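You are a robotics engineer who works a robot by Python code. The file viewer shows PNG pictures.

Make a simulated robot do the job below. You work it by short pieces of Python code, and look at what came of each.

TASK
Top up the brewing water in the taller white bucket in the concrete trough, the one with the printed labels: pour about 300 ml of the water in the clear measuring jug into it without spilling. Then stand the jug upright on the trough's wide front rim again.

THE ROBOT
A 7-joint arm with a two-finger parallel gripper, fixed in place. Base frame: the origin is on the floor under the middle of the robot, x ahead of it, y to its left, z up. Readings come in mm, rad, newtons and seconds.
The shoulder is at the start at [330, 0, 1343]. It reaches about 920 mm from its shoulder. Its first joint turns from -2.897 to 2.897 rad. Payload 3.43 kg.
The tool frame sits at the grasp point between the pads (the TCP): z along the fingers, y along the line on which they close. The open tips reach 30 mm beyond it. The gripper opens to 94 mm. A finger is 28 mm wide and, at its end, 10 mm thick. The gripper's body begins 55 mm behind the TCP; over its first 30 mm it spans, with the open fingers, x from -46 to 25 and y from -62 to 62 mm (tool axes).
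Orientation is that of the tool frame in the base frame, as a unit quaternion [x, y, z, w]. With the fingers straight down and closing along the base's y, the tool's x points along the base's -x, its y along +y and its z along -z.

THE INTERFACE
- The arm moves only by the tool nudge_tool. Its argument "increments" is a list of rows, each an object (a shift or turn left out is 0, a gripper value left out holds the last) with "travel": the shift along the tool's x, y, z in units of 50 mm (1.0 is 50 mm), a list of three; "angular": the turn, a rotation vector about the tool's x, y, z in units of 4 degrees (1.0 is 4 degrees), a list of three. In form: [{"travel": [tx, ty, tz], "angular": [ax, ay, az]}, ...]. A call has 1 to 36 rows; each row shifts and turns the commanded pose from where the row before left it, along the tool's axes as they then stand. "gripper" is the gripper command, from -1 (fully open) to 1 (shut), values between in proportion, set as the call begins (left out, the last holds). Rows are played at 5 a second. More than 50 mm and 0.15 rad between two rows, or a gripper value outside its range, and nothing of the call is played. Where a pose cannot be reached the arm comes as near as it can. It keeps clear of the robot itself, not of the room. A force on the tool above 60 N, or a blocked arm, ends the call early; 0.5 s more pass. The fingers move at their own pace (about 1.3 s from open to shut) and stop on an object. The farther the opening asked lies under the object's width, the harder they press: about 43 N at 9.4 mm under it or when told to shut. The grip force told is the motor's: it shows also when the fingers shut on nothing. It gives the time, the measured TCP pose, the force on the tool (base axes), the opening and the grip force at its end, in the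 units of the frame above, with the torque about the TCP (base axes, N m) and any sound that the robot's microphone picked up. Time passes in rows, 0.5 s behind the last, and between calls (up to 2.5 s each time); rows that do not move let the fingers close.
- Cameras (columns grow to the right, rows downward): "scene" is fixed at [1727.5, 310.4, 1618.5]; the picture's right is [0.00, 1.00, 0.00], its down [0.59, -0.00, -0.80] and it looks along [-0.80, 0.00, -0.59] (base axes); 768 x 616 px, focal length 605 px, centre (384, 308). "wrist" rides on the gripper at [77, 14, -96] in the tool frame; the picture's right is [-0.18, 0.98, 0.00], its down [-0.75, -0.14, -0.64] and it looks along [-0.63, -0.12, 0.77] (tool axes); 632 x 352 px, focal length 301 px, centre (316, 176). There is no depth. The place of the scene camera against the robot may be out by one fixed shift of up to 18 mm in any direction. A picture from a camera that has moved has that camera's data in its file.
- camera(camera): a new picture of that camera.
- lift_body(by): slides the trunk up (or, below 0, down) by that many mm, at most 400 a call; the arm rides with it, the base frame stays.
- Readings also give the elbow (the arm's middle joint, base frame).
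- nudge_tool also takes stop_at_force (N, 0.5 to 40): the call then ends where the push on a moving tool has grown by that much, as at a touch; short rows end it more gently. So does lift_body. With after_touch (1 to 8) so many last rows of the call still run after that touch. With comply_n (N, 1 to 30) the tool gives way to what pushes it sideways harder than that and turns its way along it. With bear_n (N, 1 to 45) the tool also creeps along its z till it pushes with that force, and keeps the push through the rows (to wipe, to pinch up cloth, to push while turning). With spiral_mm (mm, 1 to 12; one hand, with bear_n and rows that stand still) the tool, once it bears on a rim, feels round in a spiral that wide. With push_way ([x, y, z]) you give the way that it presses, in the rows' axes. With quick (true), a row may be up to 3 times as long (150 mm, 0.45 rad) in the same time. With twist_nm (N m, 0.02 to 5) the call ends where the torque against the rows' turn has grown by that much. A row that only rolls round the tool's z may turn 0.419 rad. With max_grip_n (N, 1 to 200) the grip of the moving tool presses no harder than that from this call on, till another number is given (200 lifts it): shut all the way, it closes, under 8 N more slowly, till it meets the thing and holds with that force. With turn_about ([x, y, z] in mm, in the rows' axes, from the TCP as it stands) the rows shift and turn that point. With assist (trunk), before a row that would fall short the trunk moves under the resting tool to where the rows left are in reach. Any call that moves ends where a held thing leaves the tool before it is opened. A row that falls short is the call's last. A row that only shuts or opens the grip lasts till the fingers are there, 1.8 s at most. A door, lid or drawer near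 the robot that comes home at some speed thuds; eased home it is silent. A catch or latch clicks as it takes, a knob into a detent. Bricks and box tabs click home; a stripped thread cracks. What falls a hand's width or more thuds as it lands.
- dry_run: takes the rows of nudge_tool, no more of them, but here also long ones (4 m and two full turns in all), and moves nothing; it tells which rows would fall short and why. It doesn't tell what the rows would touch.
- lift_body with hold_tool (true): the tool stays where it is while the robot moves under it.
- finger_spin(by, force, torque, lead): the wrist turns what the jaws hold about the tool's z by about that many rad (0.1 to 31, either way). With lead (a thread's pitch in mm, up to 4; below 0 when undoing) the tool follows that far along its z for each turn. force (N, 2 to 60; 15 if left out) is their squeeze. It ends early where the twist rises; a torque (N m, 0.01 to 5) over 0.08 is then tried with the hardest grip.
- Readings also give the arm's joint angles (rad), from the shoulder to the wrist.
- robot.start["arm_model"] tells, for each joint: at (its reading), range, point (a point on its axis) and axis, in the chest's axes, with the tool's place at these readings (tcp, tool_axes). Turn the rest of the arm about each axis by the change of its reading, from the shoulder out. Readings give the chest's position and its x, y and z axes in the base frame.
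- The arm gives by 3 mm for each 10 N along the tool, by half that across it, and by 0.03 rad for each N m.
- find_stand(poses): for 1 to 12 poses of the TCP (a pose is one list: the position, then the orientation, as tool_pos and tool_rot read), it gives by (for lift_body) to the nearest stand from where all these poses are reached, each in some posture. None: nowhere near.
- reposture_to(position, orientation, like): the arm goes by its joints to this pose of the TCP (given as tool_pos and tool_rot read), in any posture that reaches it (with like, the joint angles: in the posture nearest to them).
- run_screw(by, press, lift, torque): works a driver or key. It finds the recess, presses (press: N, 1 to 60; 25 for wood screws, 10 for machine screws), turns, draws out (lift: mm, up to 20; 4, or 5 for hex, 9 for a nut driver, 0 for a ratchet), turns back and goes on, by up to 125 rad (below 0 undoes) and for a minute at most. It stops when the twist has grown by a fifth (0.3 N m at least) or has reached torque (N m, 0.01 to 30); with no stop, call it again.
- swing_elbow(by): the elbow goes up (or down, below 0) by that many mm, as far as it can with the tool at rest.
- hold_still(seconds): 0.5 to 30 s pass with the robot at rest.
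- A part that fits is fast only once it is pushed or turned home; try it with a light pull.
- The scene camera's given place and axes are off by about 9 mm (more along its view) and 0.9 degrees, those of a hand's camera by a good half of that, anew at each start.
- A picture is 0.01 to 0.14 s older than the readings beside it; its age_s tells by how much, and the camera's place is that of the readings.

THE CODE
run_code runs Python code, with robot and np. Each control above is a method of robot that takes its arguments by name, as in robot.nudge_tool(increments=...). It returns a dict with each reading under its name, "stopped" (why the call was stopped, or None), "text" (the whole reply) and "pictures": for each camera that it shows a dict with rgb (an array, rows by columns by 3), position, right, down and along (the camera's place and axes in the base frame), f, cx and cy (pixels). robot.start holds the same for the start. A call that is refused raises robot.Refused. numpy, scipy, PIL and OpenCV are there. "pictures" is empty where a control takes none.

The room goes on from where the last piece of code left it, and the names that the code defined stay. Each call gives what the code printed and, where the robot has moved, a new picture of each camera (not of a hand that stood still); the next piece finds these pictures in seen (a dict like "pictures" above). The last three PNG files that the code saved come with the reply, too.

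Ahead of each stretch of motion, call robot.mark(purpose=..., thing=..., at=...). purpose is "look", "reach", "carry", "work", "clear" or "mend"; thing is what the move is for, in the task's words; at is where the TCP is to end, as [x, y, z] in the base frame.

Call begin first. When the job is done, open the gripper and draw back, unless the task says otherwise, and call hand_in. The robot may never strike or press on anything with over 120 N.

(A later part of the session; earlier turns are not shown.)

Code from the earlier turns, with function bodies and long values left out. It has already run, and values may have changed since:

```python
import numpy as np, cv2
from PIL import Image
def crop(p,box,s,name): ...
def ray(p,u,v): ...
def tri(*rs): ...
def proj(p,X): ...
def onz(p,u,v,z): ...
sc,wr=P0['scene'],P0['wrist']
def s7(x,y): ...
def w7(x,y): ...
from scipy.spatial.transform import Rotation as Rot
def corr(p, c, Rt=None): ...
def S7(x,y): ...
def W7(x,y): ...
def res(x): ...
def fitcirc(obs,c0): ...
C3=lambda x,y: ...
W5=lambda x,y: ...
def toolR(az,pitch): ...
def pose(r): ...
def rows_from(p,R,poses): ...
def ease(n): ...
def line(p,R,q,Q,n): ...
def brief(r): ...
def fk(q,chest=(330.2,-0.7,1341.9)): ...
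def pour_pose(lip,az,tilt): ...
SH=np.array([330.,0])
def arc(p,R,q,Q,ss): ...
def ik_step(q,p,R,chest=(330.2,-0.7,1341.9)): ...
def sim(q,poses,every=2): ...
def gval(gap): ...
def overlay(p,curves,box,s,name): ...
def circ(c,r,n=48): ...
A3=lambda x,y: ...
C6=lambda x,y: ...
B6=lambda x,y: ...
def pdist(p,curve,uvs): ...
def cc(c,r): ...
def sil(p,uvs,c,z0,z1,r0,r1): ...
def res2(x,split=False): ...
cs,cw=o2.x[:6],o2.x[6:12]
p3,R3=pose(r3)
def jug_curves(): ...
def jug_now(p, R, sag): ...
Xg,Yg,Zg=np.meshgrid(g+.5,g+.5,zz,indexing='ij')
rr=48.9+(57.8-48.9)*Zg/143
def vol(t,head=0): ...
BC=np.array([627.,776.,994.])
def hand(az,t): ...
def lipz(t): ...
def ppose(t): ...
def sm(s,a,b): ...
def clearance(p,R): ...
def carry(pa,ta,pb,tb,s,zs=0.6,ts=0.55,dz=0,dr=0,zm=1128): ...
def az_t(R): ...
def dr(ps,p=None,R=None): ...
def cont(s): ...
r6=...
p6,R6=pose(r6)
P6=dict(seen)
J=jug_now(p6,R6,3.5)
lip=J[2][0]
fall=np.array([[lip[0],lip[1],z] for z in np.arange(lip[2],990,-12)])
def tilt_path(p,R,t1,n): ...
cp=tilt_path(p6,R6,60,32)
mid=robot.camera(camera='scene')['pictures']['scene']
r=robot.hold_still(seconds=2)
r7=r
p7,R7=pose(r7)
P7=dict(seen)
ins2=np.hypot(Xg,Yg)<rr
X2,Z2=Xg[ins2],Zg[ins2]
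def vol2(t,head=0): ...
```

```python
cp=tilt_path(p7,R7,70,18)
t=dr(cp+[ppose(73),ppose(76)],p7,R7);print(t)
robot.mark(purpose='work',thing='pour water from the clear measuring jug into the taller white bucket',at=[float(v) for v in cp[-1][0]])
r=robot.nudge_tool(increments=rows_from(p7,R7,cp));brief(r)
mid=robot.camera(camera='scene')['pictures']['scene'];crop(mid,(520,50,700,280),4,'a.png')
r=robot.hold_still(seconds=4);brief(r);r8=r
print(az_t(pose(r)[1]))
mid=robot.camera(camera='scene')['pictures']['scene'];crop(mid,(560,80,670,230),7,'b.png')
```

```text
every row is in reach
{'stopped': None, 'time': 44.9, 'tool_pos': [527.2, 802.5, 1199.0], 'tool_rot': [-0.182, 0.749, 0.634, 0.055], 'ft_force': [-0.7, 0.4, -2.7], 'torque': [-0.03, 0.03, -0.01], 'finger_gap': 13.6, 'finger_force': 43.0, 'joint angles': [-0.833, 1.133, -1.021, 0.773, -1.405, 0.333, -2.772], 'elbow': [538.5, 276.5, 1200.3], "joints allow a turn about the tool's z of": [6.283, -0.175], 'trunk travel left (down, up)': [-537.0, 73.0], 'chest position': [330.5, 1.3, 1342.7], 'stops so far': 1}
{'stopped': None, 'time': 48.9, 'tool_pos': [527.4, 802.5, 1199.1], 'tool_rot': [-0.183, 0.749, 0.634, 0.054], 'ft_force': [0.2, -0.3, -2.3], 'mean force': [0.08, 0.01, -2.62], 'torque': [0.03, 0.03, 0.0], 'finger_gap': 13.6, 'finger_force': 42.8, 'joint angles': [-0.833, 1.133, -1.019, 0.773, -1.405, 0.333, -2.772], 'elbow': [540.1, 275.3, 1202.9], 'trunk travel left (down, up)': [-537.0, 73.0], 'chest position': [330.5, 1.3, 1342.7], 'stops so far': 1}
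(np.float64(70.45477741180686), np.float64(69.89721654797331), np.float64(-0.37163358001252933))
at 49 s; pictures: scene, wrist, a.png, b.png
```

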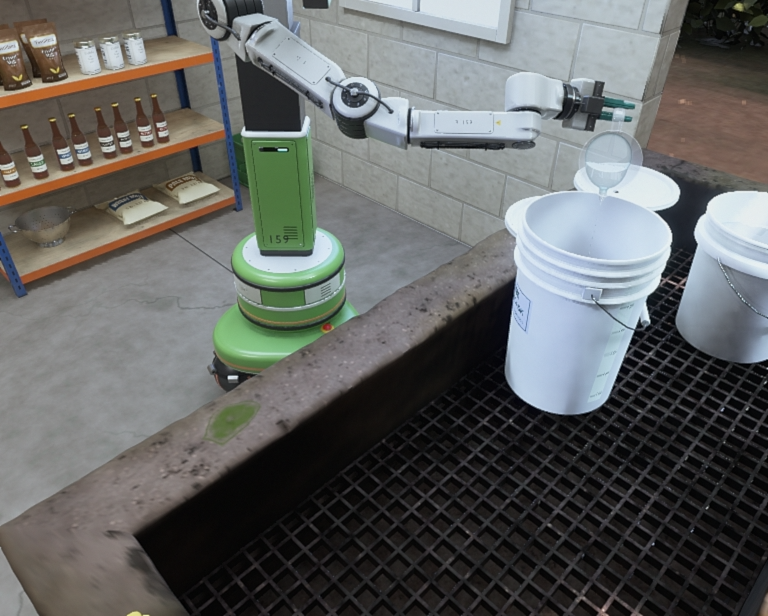

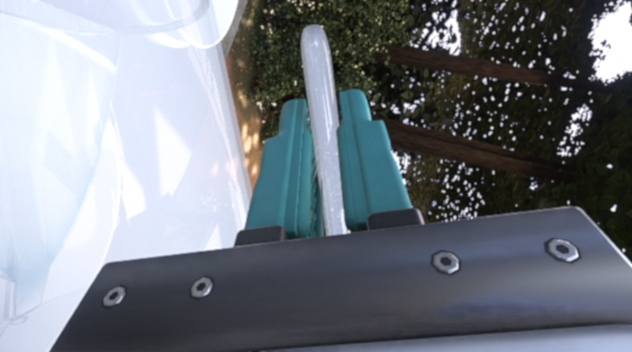

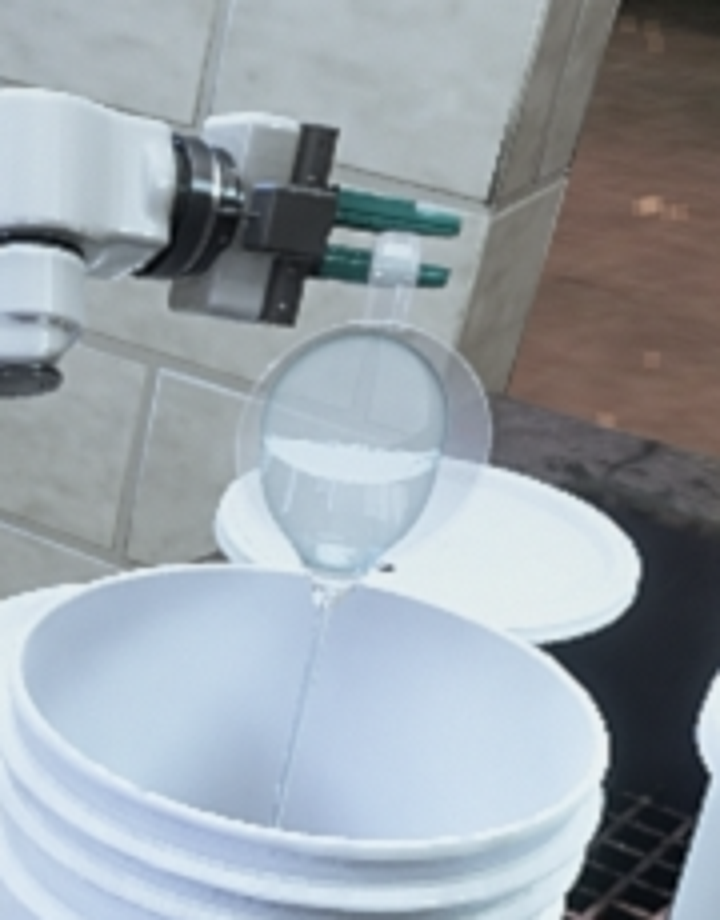

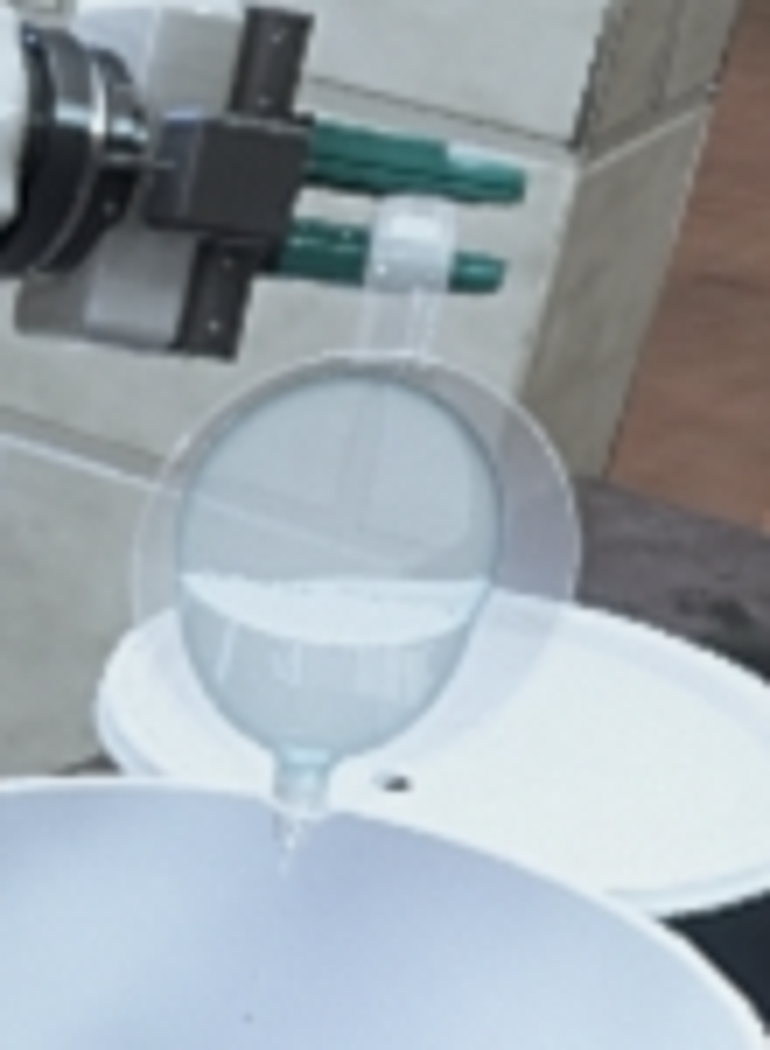

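```python
p8,R8=pose(r8)
cp=tilt_path(p8,R8,40,14)
t=dr(cp,p8,R8);print(t)
robot.mark(purpose='work',thing='end the pour: tilt the clear measuring jug back over the bucket',at=[float(v) for v in cp[-1][0]])
r=robot.nudge_tool(increments=rows_from(p8,R8,cp));brief(r)
r=robot.hold_still(seconds=4);brief(r);r9=r
print(az_t(pose(r)[1]))
mid=robot.camera(camera='scene')['pictures']['scene'];crop(mid,(560,80,670,230),7,'b.png')
```

```text
every row is in reach
{'stopped': None, 'time': 52.0, 'tool_pos': [474.8, 824.6, 1182.5], 'tool_rot': [-0.331, 0.764, 0.508, 0.221], 'ft_force': [-0.6, 0.0, -2.6], 'torque': [0.03, 0.13, 0.0], 'finger_gap': 13.5, 'finger_force': 42.8, 'joint angles': [-0.897, 1.403, -1.41, 0.777, -2.023, 0.398, -2.152], 'elbow': [530.4, 312.2, 1286.2], "joints allow a turn about the tool's z of": [5.934, -0.349], 'trunk travel left (down, up)': [-537.0, 73.0], 'chest position': [330.5, 1.4, 1342.7], 'stops so far': 1}
{'stopped': None, 'time': 56.0, 'tool_pos': [475.0, 824.5, 1182.6], 'tool_rot': [-0.331, 0.764, 0.508, 0.221], 'ft_force': [-0.3, -1.1, -2.4], 'mean force': [0.1, 0.02, -2.62], 'torque': [0.05, 0.13, 0.01], 'finger_gap': 13.5, 'finger_force': 43.0, 'joint angles': [-0.895, 1.403, -1.408, 0.777, -2.023, 0.4, -2.152], 'elbow': [530.4, 312.2, 1286.2], 'trunk travel left (down, up)': [-537.0, 73.0], 'chest position': [330.5, 1.3, 1342.7], 'stops so far': 1}
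(np.float64(69.8829153589964), np.float64(40.408353341207345), np.float64(0.2591047456196924))
at 56 s; pictures: scene, wrist, b.png
```

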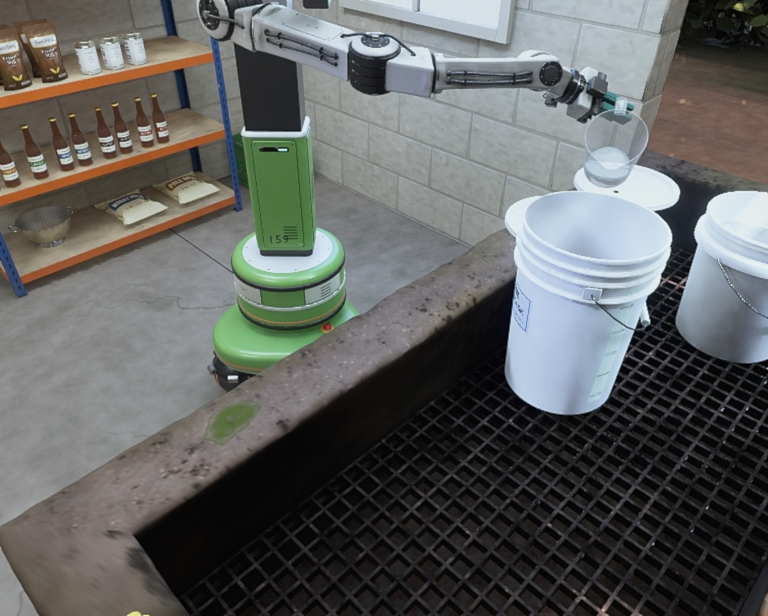

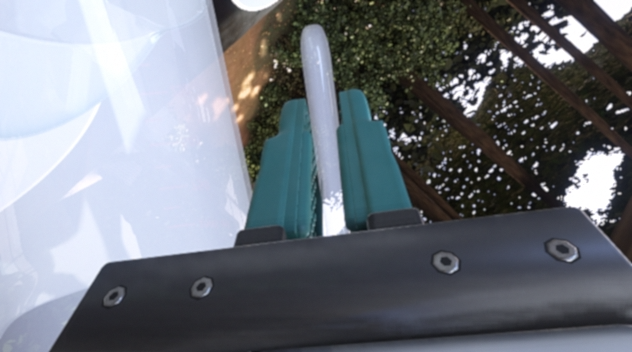

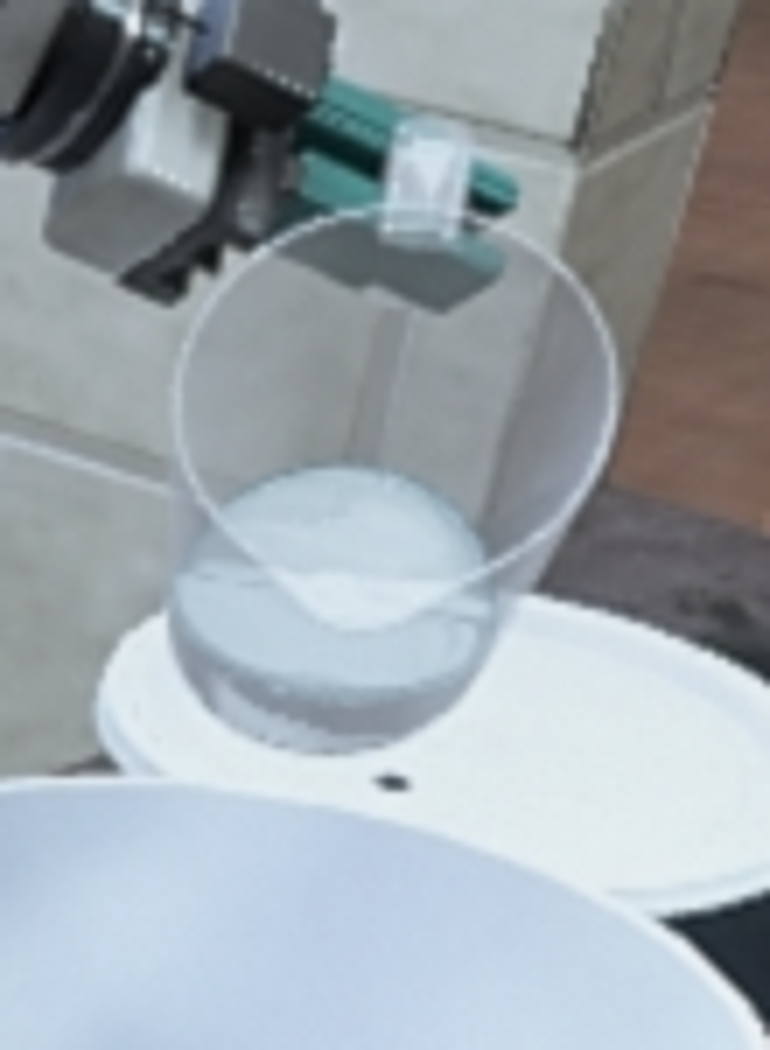

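```python
p9,R9=pose(r9)
PB=p3+[0,0,35]
def back(s,zs=0.55,zm=1126,dz=0,dr_=0,ys=0.9,ts=0.55):
    u=1-s
    a0,a1=[np.arctan2(*(v[:2]-SH)[::-1]) for v in(PB,p9)];r0,r1=[np.linalg.norm(v[:2]-SH) for v in (PB,p9)]
    h=sm(u,0.05,0.97);a=a0+(a1-a0)*h;r=r0+(r1-r0)*h+dr_*np.sin(np.pi*h)
    k=sm(u,ts,1)
    z=PB[2]+(zm+dz-PB[2])*sm(u,0,zs)+(p9[2]-zm-dz)*k
    az9,t9,_=az_t(R9)
    return np.array([SH[0]+r*np.cos(a),SH[1]+r*np.sin(a),z]),hand(9.3+(az9-9.3)*sm(u,0.05,ys),-3+(t9+3)*k)
for zs,dr_,ys in[(0.6,10,.9),(0.65,-40,.8),(0.7,-70,.8),(0.65,-40,.7),(0.6,0,.75)]:
  for dz in(0,30,60):
    cp=[back(s,zs,1126,dz,dr_,ys) for s in np.arange(1,37)/36]
    print(zs,dr_,ys,dz,min(clearance(*c) for c in cp),dr(cp,p9,R9)[:100])
```

```text
0.6 10 0.9 0 29.0 every row is in reach
0.6 10 0.9 30 31.0 every row is in reach
0.6 10 0.9 60 31.0 every row is in reach
0.65 -40 0.8 0 29.0 every row is in reach
0.65 -40 0.8 30 31.0 every row is in reach
0.65 -40 0.8 60 31.0 every row is in reach
0.7 -70 0.8 0 29.0 every row is in reach
0.7 -70 0.8 30 31.0 every row is in reach
0.7 -70 0.8 60 31.0 every row is in reach
0.65 -40 0.7 0 29.0 every row is in reach
0.65 -40 0.7 30 31.0 every row is in reach
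0.65 -40 0.7 60 31.0 every row is in reach
0.6 0 0.75 0 29.0 every row is in reach
0.6 0 0.75 30 31.0 every row is in reach
0.6 0 0.75 60 31.0 every row is in reach
at 56 s; pictures: scene, wrist
```

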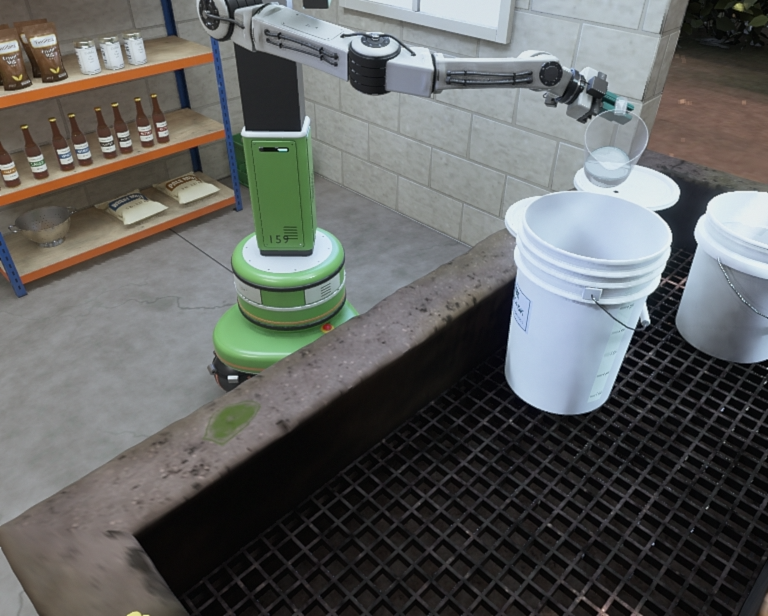

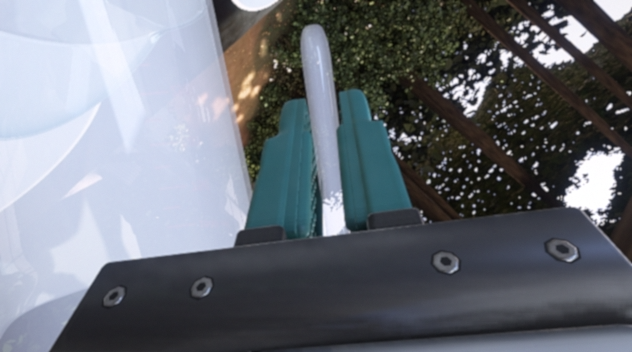

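```python
cp=[back(s,0.65,1126,6,-40,0.82) for s in np.arange(1,37)/36]
print([float(clearance(*c)) for c in cp])
t=dr(cp,p9,R9);print(t)
if 'every row' in t:
    robot.mark(purpose='carry',thing="clear measuring jug, back to the trough's wide front rim",at=[float(v) for v in p3])
    r=robot.nudge_tool(increments=rows_from(p9,R9,cp));brief(r);r10=r
    p,R=pose(r);print(p-PB,az_t(R))
```

```text
[31.0, 30.0, 30.0, 30.0, 30.0, 31.0, 32.0, 34.0, 37.0, 41.0, 45.0, 48.0, 53.0, 54.0, 52.0, 56.0, 73.0, 83.0, 97.0, 114.0, 132.0, 137.0, 145.0, 154.0, 164.0, 175.0, 185.0, 194.0, 202.0, 209.0, 214.0, 218.0, 220.0, 221.0, 221.0, 221.0]
every row is in reach
{'stopped': None, 'time': 63.5, 'tool_pos': [756.1, 344.0, 893.7], 'tool_rot': [-0.089, 0.862, 0.005, 0.499], 'ft_force': [0.1, 0.2, -2.2], 'torque': [0.2, 0.07, 0.01], 'finger_gap': 13.5, 'finger_force': 42.8, 'joint angles': [-0.208, 1.323, -2.176, 1.583, -2.864, 1.491, -1.03], 'elbow': [669.6, 102.4, 1233.5], "joints allow a turn about the tool's z of": [4.014, -2.269], 'trunk travel left (down, up)': [-537.0, 73.0], 'chest position': [330.5, 1.1, 1343.0], 'stops so far': 1}
[-1.9 -3.8  2.7] (np.float64(9.161277293478426), np.float64(-3.2290112365385117), np.float64(-0.10074694591651191))
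at 64 s; pictures: scene, wrist
```

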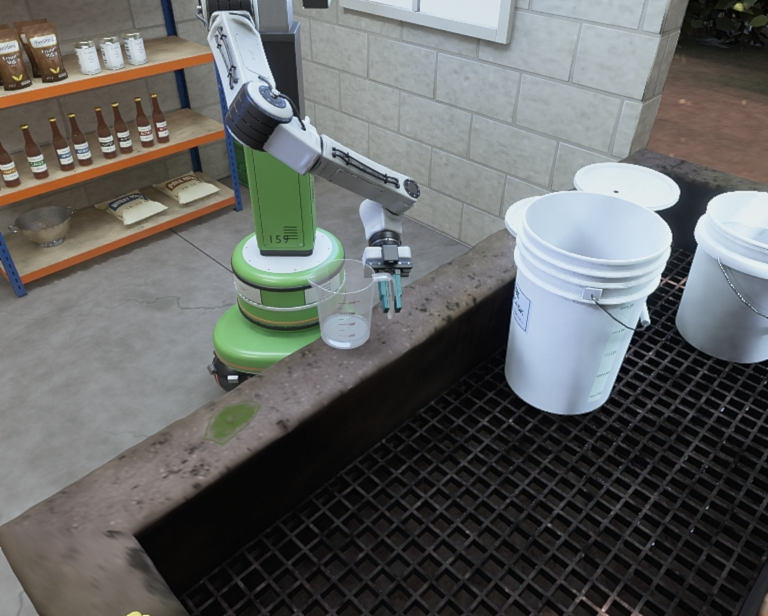

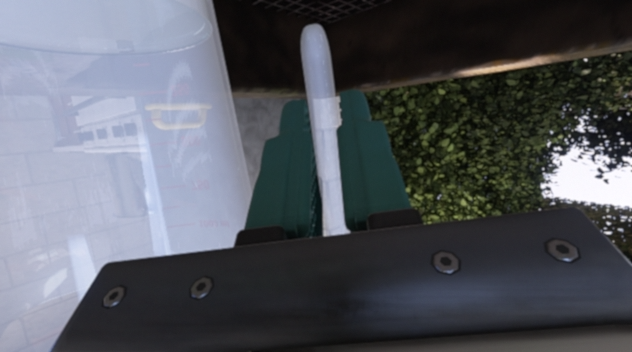

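```python
p10,R10=pose(r10);P10=dict(seen)
J=jug_now(p10,R10,3.0);print(J[1].mean(0),J[0].mean(0))
overlay(corr(P10['scene'],cs),J,(290,240,420,370),7,'a.png')
crop(P10['scene'],(290,240,420,370),7,'b.png')
```

```text
[775.807 251.016 815.273] [775.964 251.621 958.271]
at 64 s; pictures: a.png, b.png
```

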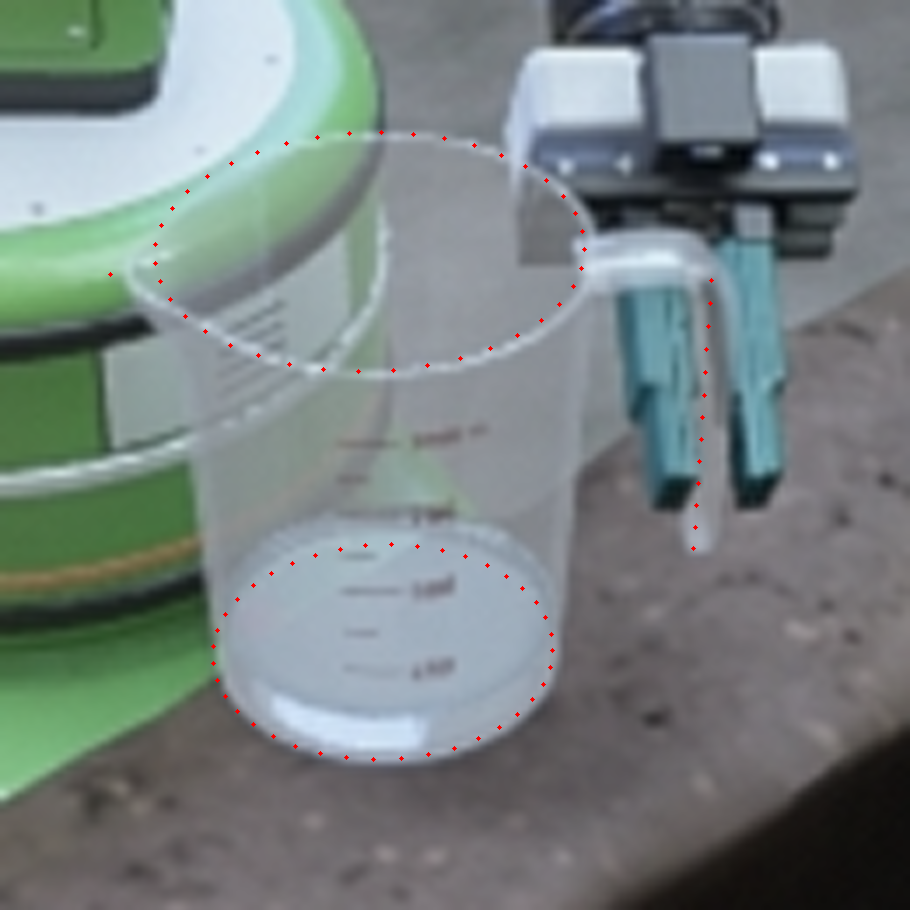

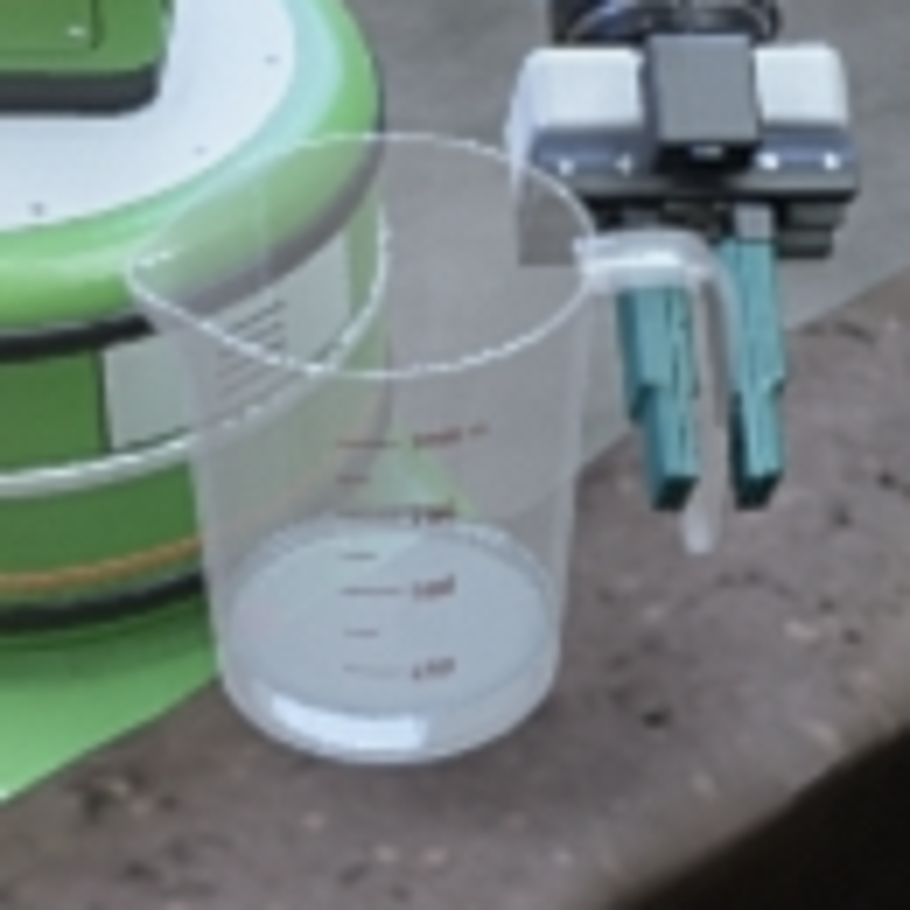

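```python
tgt=p3+[0,-1,-4]
steps=[.12,.24,.36,.48,.59,.69,.77,.83,.88,.92,.96,1.0]
cp=[(p10+(tgt-p10)*np.array([min(1,s/.7),min(1,s/.7),s]),R10) for s in steps]
robot.mark(purpose='carry',thing="clear measuring jug, onto the trough's wide front rim",at=[float(v) for v in p3])
r=robot.nudge_tool(increments=rows_from(p10,R10,cp),stop_at_force=2.5);brief(r)
r=robot.hold_still(seconds=0.6);brief(r);r11=r
print(pose(r)[0]-p3,az_t(pose(r)[1]))
```

```text
{'stopped': "stopped in row 12: the force on the tool changed by as much as was asked; the commanded pose now lies on the row's line, as far along as the tool got", 'time': 66.4, 'tool_pos': [757.9, 347.2, 855.5], 'tool_rot': [-0.089, 0.862, 0.005, 0.499], 'ft_force': [0.3, -0.4, -3.3], 'torque': [0.21, 0.05, 0.0], 'finger_gap': 13.5, 'finger_force': 43.0, 'joint angles': [-0.278, 1.279, -2.238, 1.454, -2.862, 1.422, -0.969], 'elbow': [656.7, 125.7, 1215.3], "joints allow a turn about the tool's z of": [3.84, -2.269], 'trunk travel left (down, up)': [-538.0, 72.0], 'chest position': [330.6, 1.2, 1342.3], 'stops so far': 1, 'stopped in row 12': "the force on the tool changed by as much as was asked; the commanded pose now lies on the row's line, as far along as the tool got"}
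{'stopped': None, 'time': 67.0, 'tool_pos': [758.1, 347.9, 854.5], 'tool_rot': [-0.089, 0.862, 0.005, 0.499], 'ft_force': [0.5, 0.3, -3.1], 'mean force': [-0.23, -0.18, -2.68], 'torque': [0.21, 0.05, -0.03], 'finger_gap': 13.5, 'finger_force': 43.2, 'joint angles': [-0.279, 1.279, -2.238, 1.456, -2.862, 1.424, -0.967], 'elbow': [656.7, 125.7, 1215.3], 'trunk travel left (down, up)': [-538.0, 72.0], 'chest position': [330.5, 1.2, 1342.4], 'stops so far': 1}
[ 0.1  0.1 -1.5] (np.float64(9.161277293478426), np.float64(-3.2290112365385117), np.float64(-0.10074694591651191))
at 67 s; pictures: scene, wrist
```

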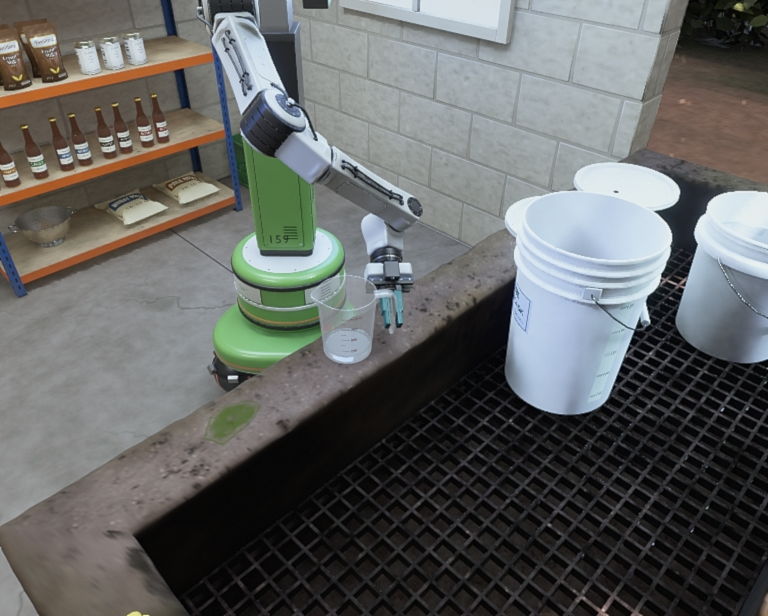

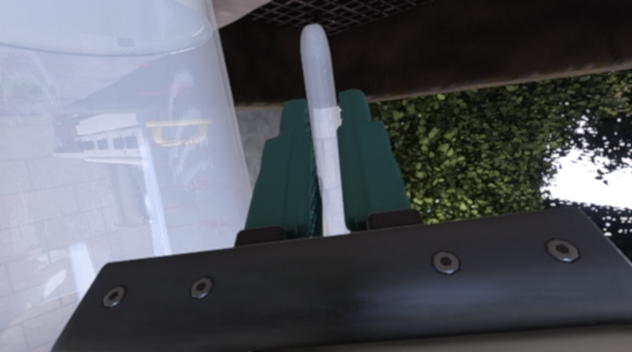

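```python
p11,R11=pose(r11)
r=robot.nudge_tool(increments=rows_from(p11,R11,[(p11-[0,0,k],R11) for k in(.75,1.5)])+[{}]*4);brief(r);r12=r
```

```text
{'stopped': None, 'time': 68.3, 'tool_pos': [758.1, 347.9, 854.3], 'tool_rot': [-0.091, 0.862, 0.004, 0.499], 'ft_force': [0.3, 2.2, 3.1], 'mean force': [-0.82, 1.89, 2.97], 'torque': [0.1, 0.08, -0.04], 'finger_gap': 13.5, 'finger_force': 42.9, 'joint angles': [-0.281, 1.278, -2.238, 1.452, -2.862, 1.426, -0.97], 'elbow': [657.0, 126.6, 1213.7], "joints allow a turn about the tool's z of": [3.84, -2.269], 'trunk travel left (down, up)': [-538.0, 72.0], 'chest position': [330.3, 1.2, 1342.5], 'stops so far': 1}
at 68 s; pictures: scene, wrist
```

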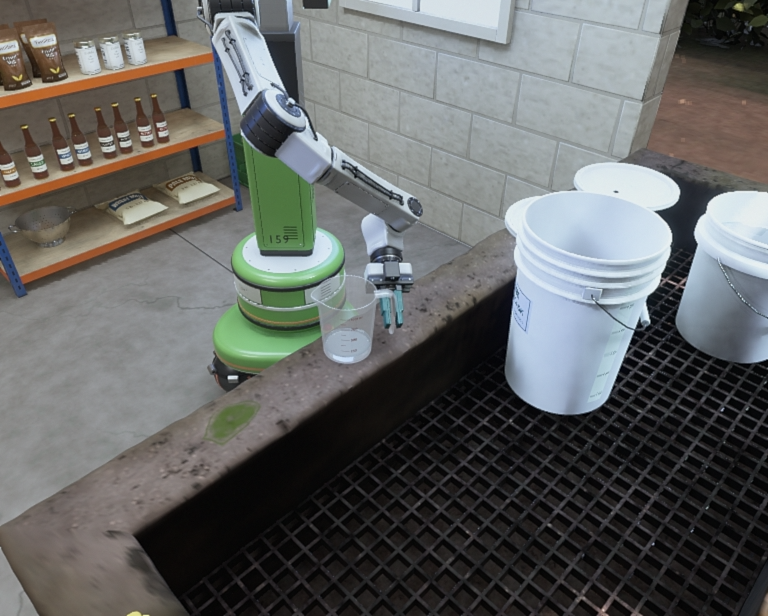

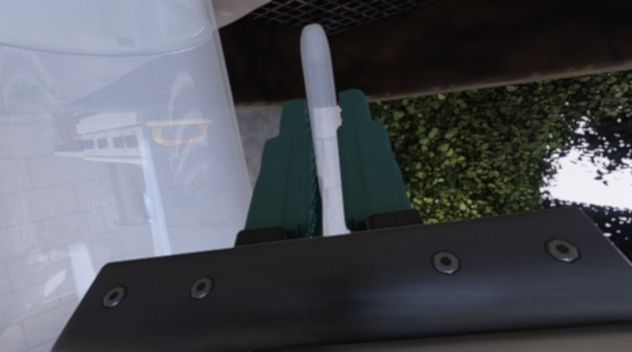

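```python
p12,R12=pose(r12)
OUT=p12-115*R12.apply([0,0,1])
cp=line(p12,R12,OUT,R12,10)
t=dr(cp,p12,R12);print(t)
robot.mark(purpose='clear',thing='clear measuring jug',at=[float(v) for v in OUT])
r=robot.nudge_tool(increments=[{}]*3,gripper=gval(28));brief(r)
if 'every row' in t and r['finger_gap']>25:
    p,R=pose(r)
    r=robot.nudge_tool(increments=rows_from(p,R,line(p,R,OUT,R12,10)),stop_at_force=None) if False else robot.nudge_tool(increments=rows_from(p,R,line(p,R,OUT,R12,10)))
    brief(r)
r13=r
```

```text
every row is in reach
{'stopped': None, 'time': 69.9, 'tool_pos': [758.5, 348.0, 854.0], 'tool_rot': [-0.09, 0.863, 0.005, 0.498], 'ft_force': [1.5, -0.5, 0.1], 'mean force': [0.04, -0.13, 0.09], 'torque': [-0.02, 0.01, 0.01], 'finger_gap': 27.7, 'finger_force': 0.1, 'joint angles': [-0.279, 1.278, -2.238, 1.452, -2.861, 1.422, -0.969], 'elbow': [657.0, 126.6, 1213.7], "joints allow a turn about the tool's z of": [3.84, -2.269], 'trunk travel left (down, up)': [-538.0, 72.0], 'chest position': [330.5, 1.2, 1342.4], 'stops so far': 1}
{'stopped': None, 'time': 72.3, 'tool_pos': [656.2, 337.5, 910.7], 'tool_rot': [-0.09, 0.861, 0.005, 0.501], 'ft_force': [0.7, -0.5, 1.5], 'torque': [0.01, -0.04, 0.01], 'finger_gap': 27.7, 'finger_force': 0.0, 'joint angles': [-0.396, 1.405, -2.288, 1.78, -2.7, 1.71, -0.773], 'elbow': [654.6, 164.2, 1256.5], "joints allow a turn about the tool's z of": [3.84, -2.443], 'trunk travel left (down, up)': [-538.0, 72.0], 'chest position': [330.3, 1.3, 1342.2], 'stops so far': 1}
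at 72 s; pictures: scene, wrist
```

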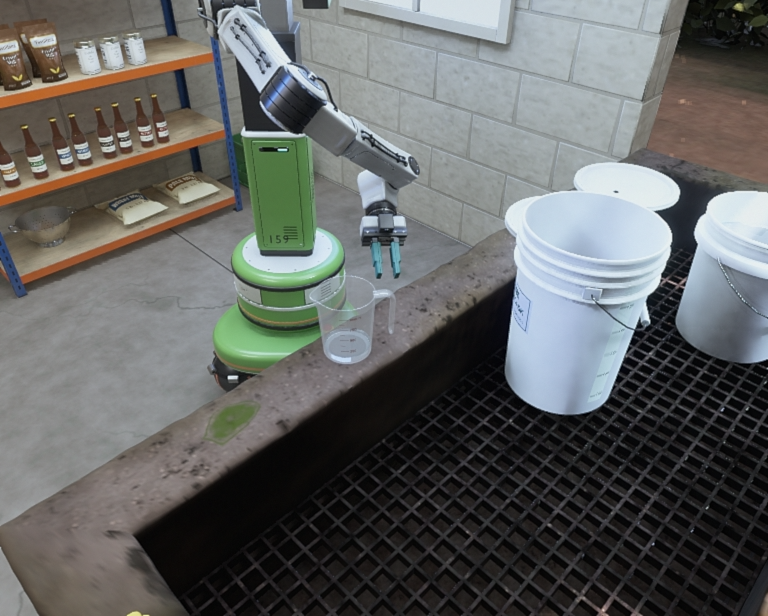

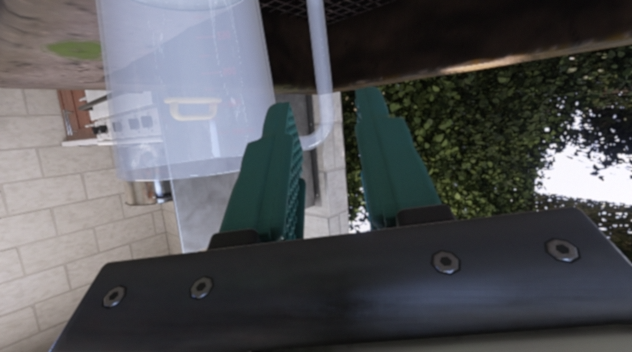

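```python
p13,R13=pose(r13);END=p13+[-45,-8,110]
cp=line(p13,R13,END,R13,8)
t=dr(cp,p13,R13);print(t)
robot.mark(purpose='clear',thing='clear measuring jug',at=[float(v) for v in END])
r=robot.nudge_tool(increments=rows_from(p13,R13,cp),gripper=-1);brief(r)
f=robot.camera(camera='scene')['pictures']['scene']
a=np.asarray(sc['rgb']).astype(np.uint8);b=np.asarray(f['rgb']).astype(np.uint8)
Image.fromarray(cv2.resize(np.hstack([a[262:372,298:408],b[262:372,298:408]]),None,fx=6,fy=6,interpolation=cv2.INTER_CUBIC)).save('a.png')
Image.fromarray(np.clip(np.abs(cv2.GaussianBlur(a,(3,3),0).astype(int)-cv2.GaussianBlur(b,(3,3),0))*4,0,255).astype(np.uint8)).save('b.png')
```

```text
every row is in reach
{'stopped': None, 'time': 74.1, 'tool_pos': [613.7, 328.8, 1021.7], 'tool_rot': [-0.091, 0.861, 0.007, 0.501], 'ft_force': [0.6, 0.2, -0.3], 'torque': [0.02, 0.0, 0.01], 'finger_gap': 93.8, 'finger_force': 0.0, 'joint angles': [-0.457, 1.662, -2.22, 2.065, -2.431, 1.836, -0.661], 'elbow': [651.3, 193.0, 1351.6], "joints allow a turn about the tool's z of": [3.84, -0.698], 'trunk travel left (down, up)': [-538.0, 72.0], 'chest position': [329.3, -0.0, 1339.8], 'stops so far': 1}
at 74 s; pictures: scene, wrist, a.png, b.png
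```

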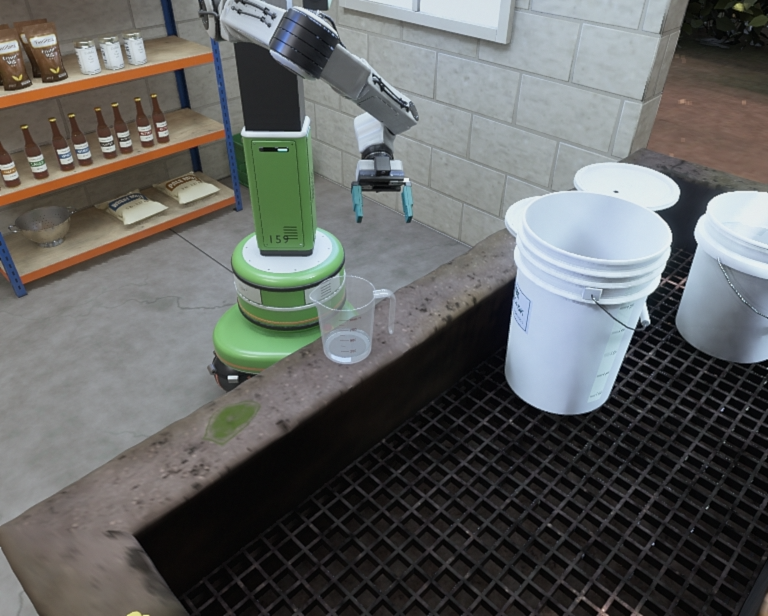

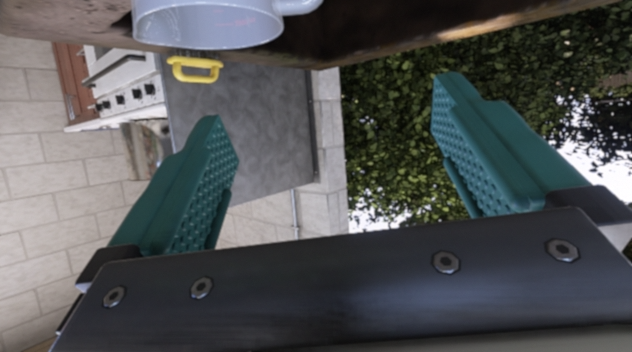

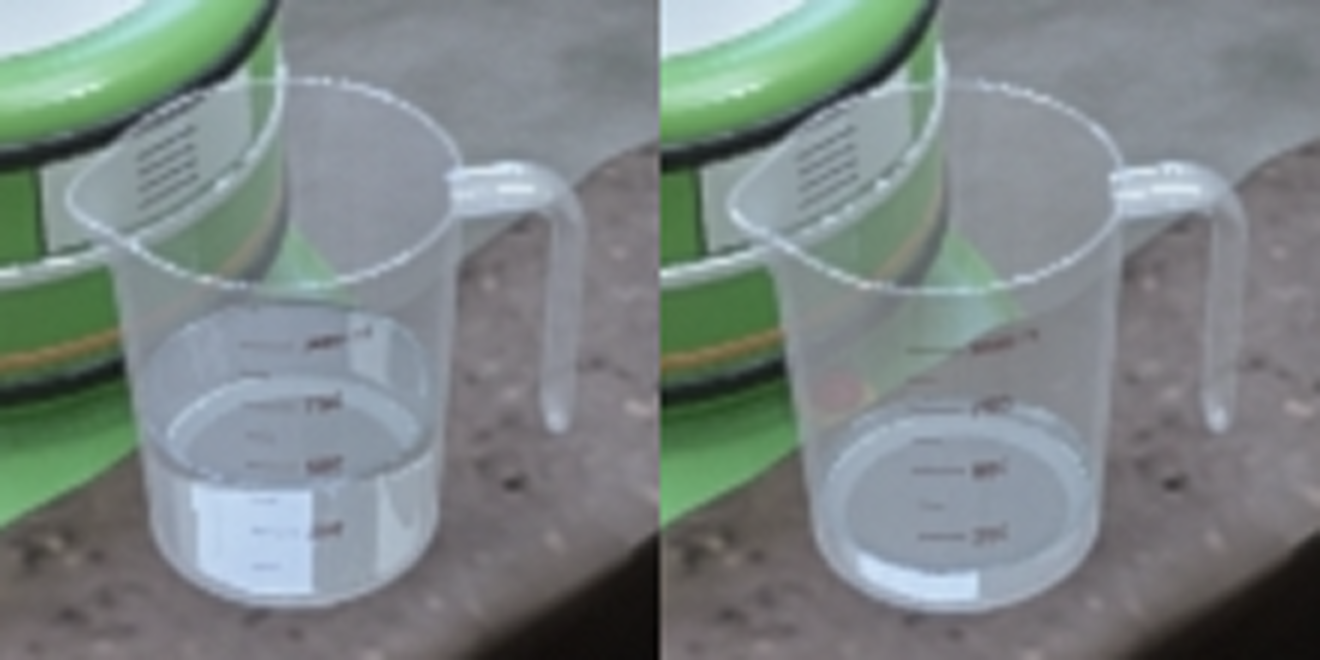

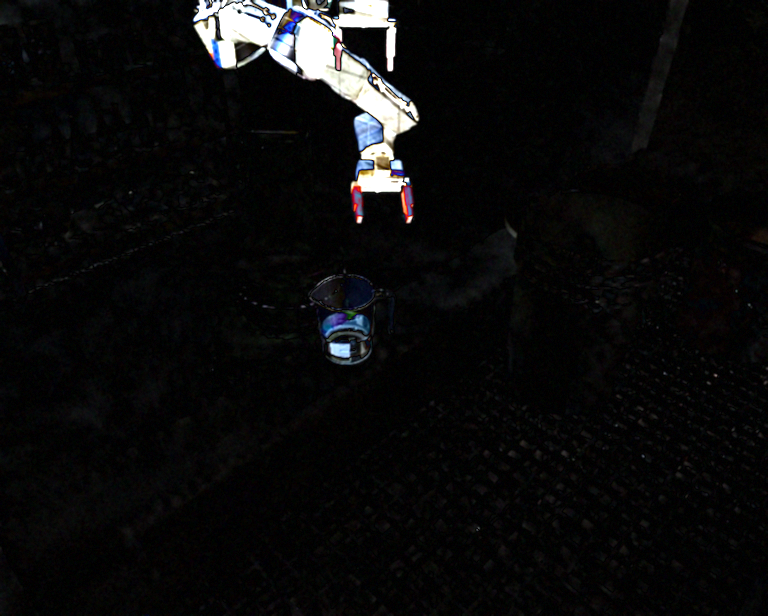

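Request:
hand_in()

```text
Handed in.
```

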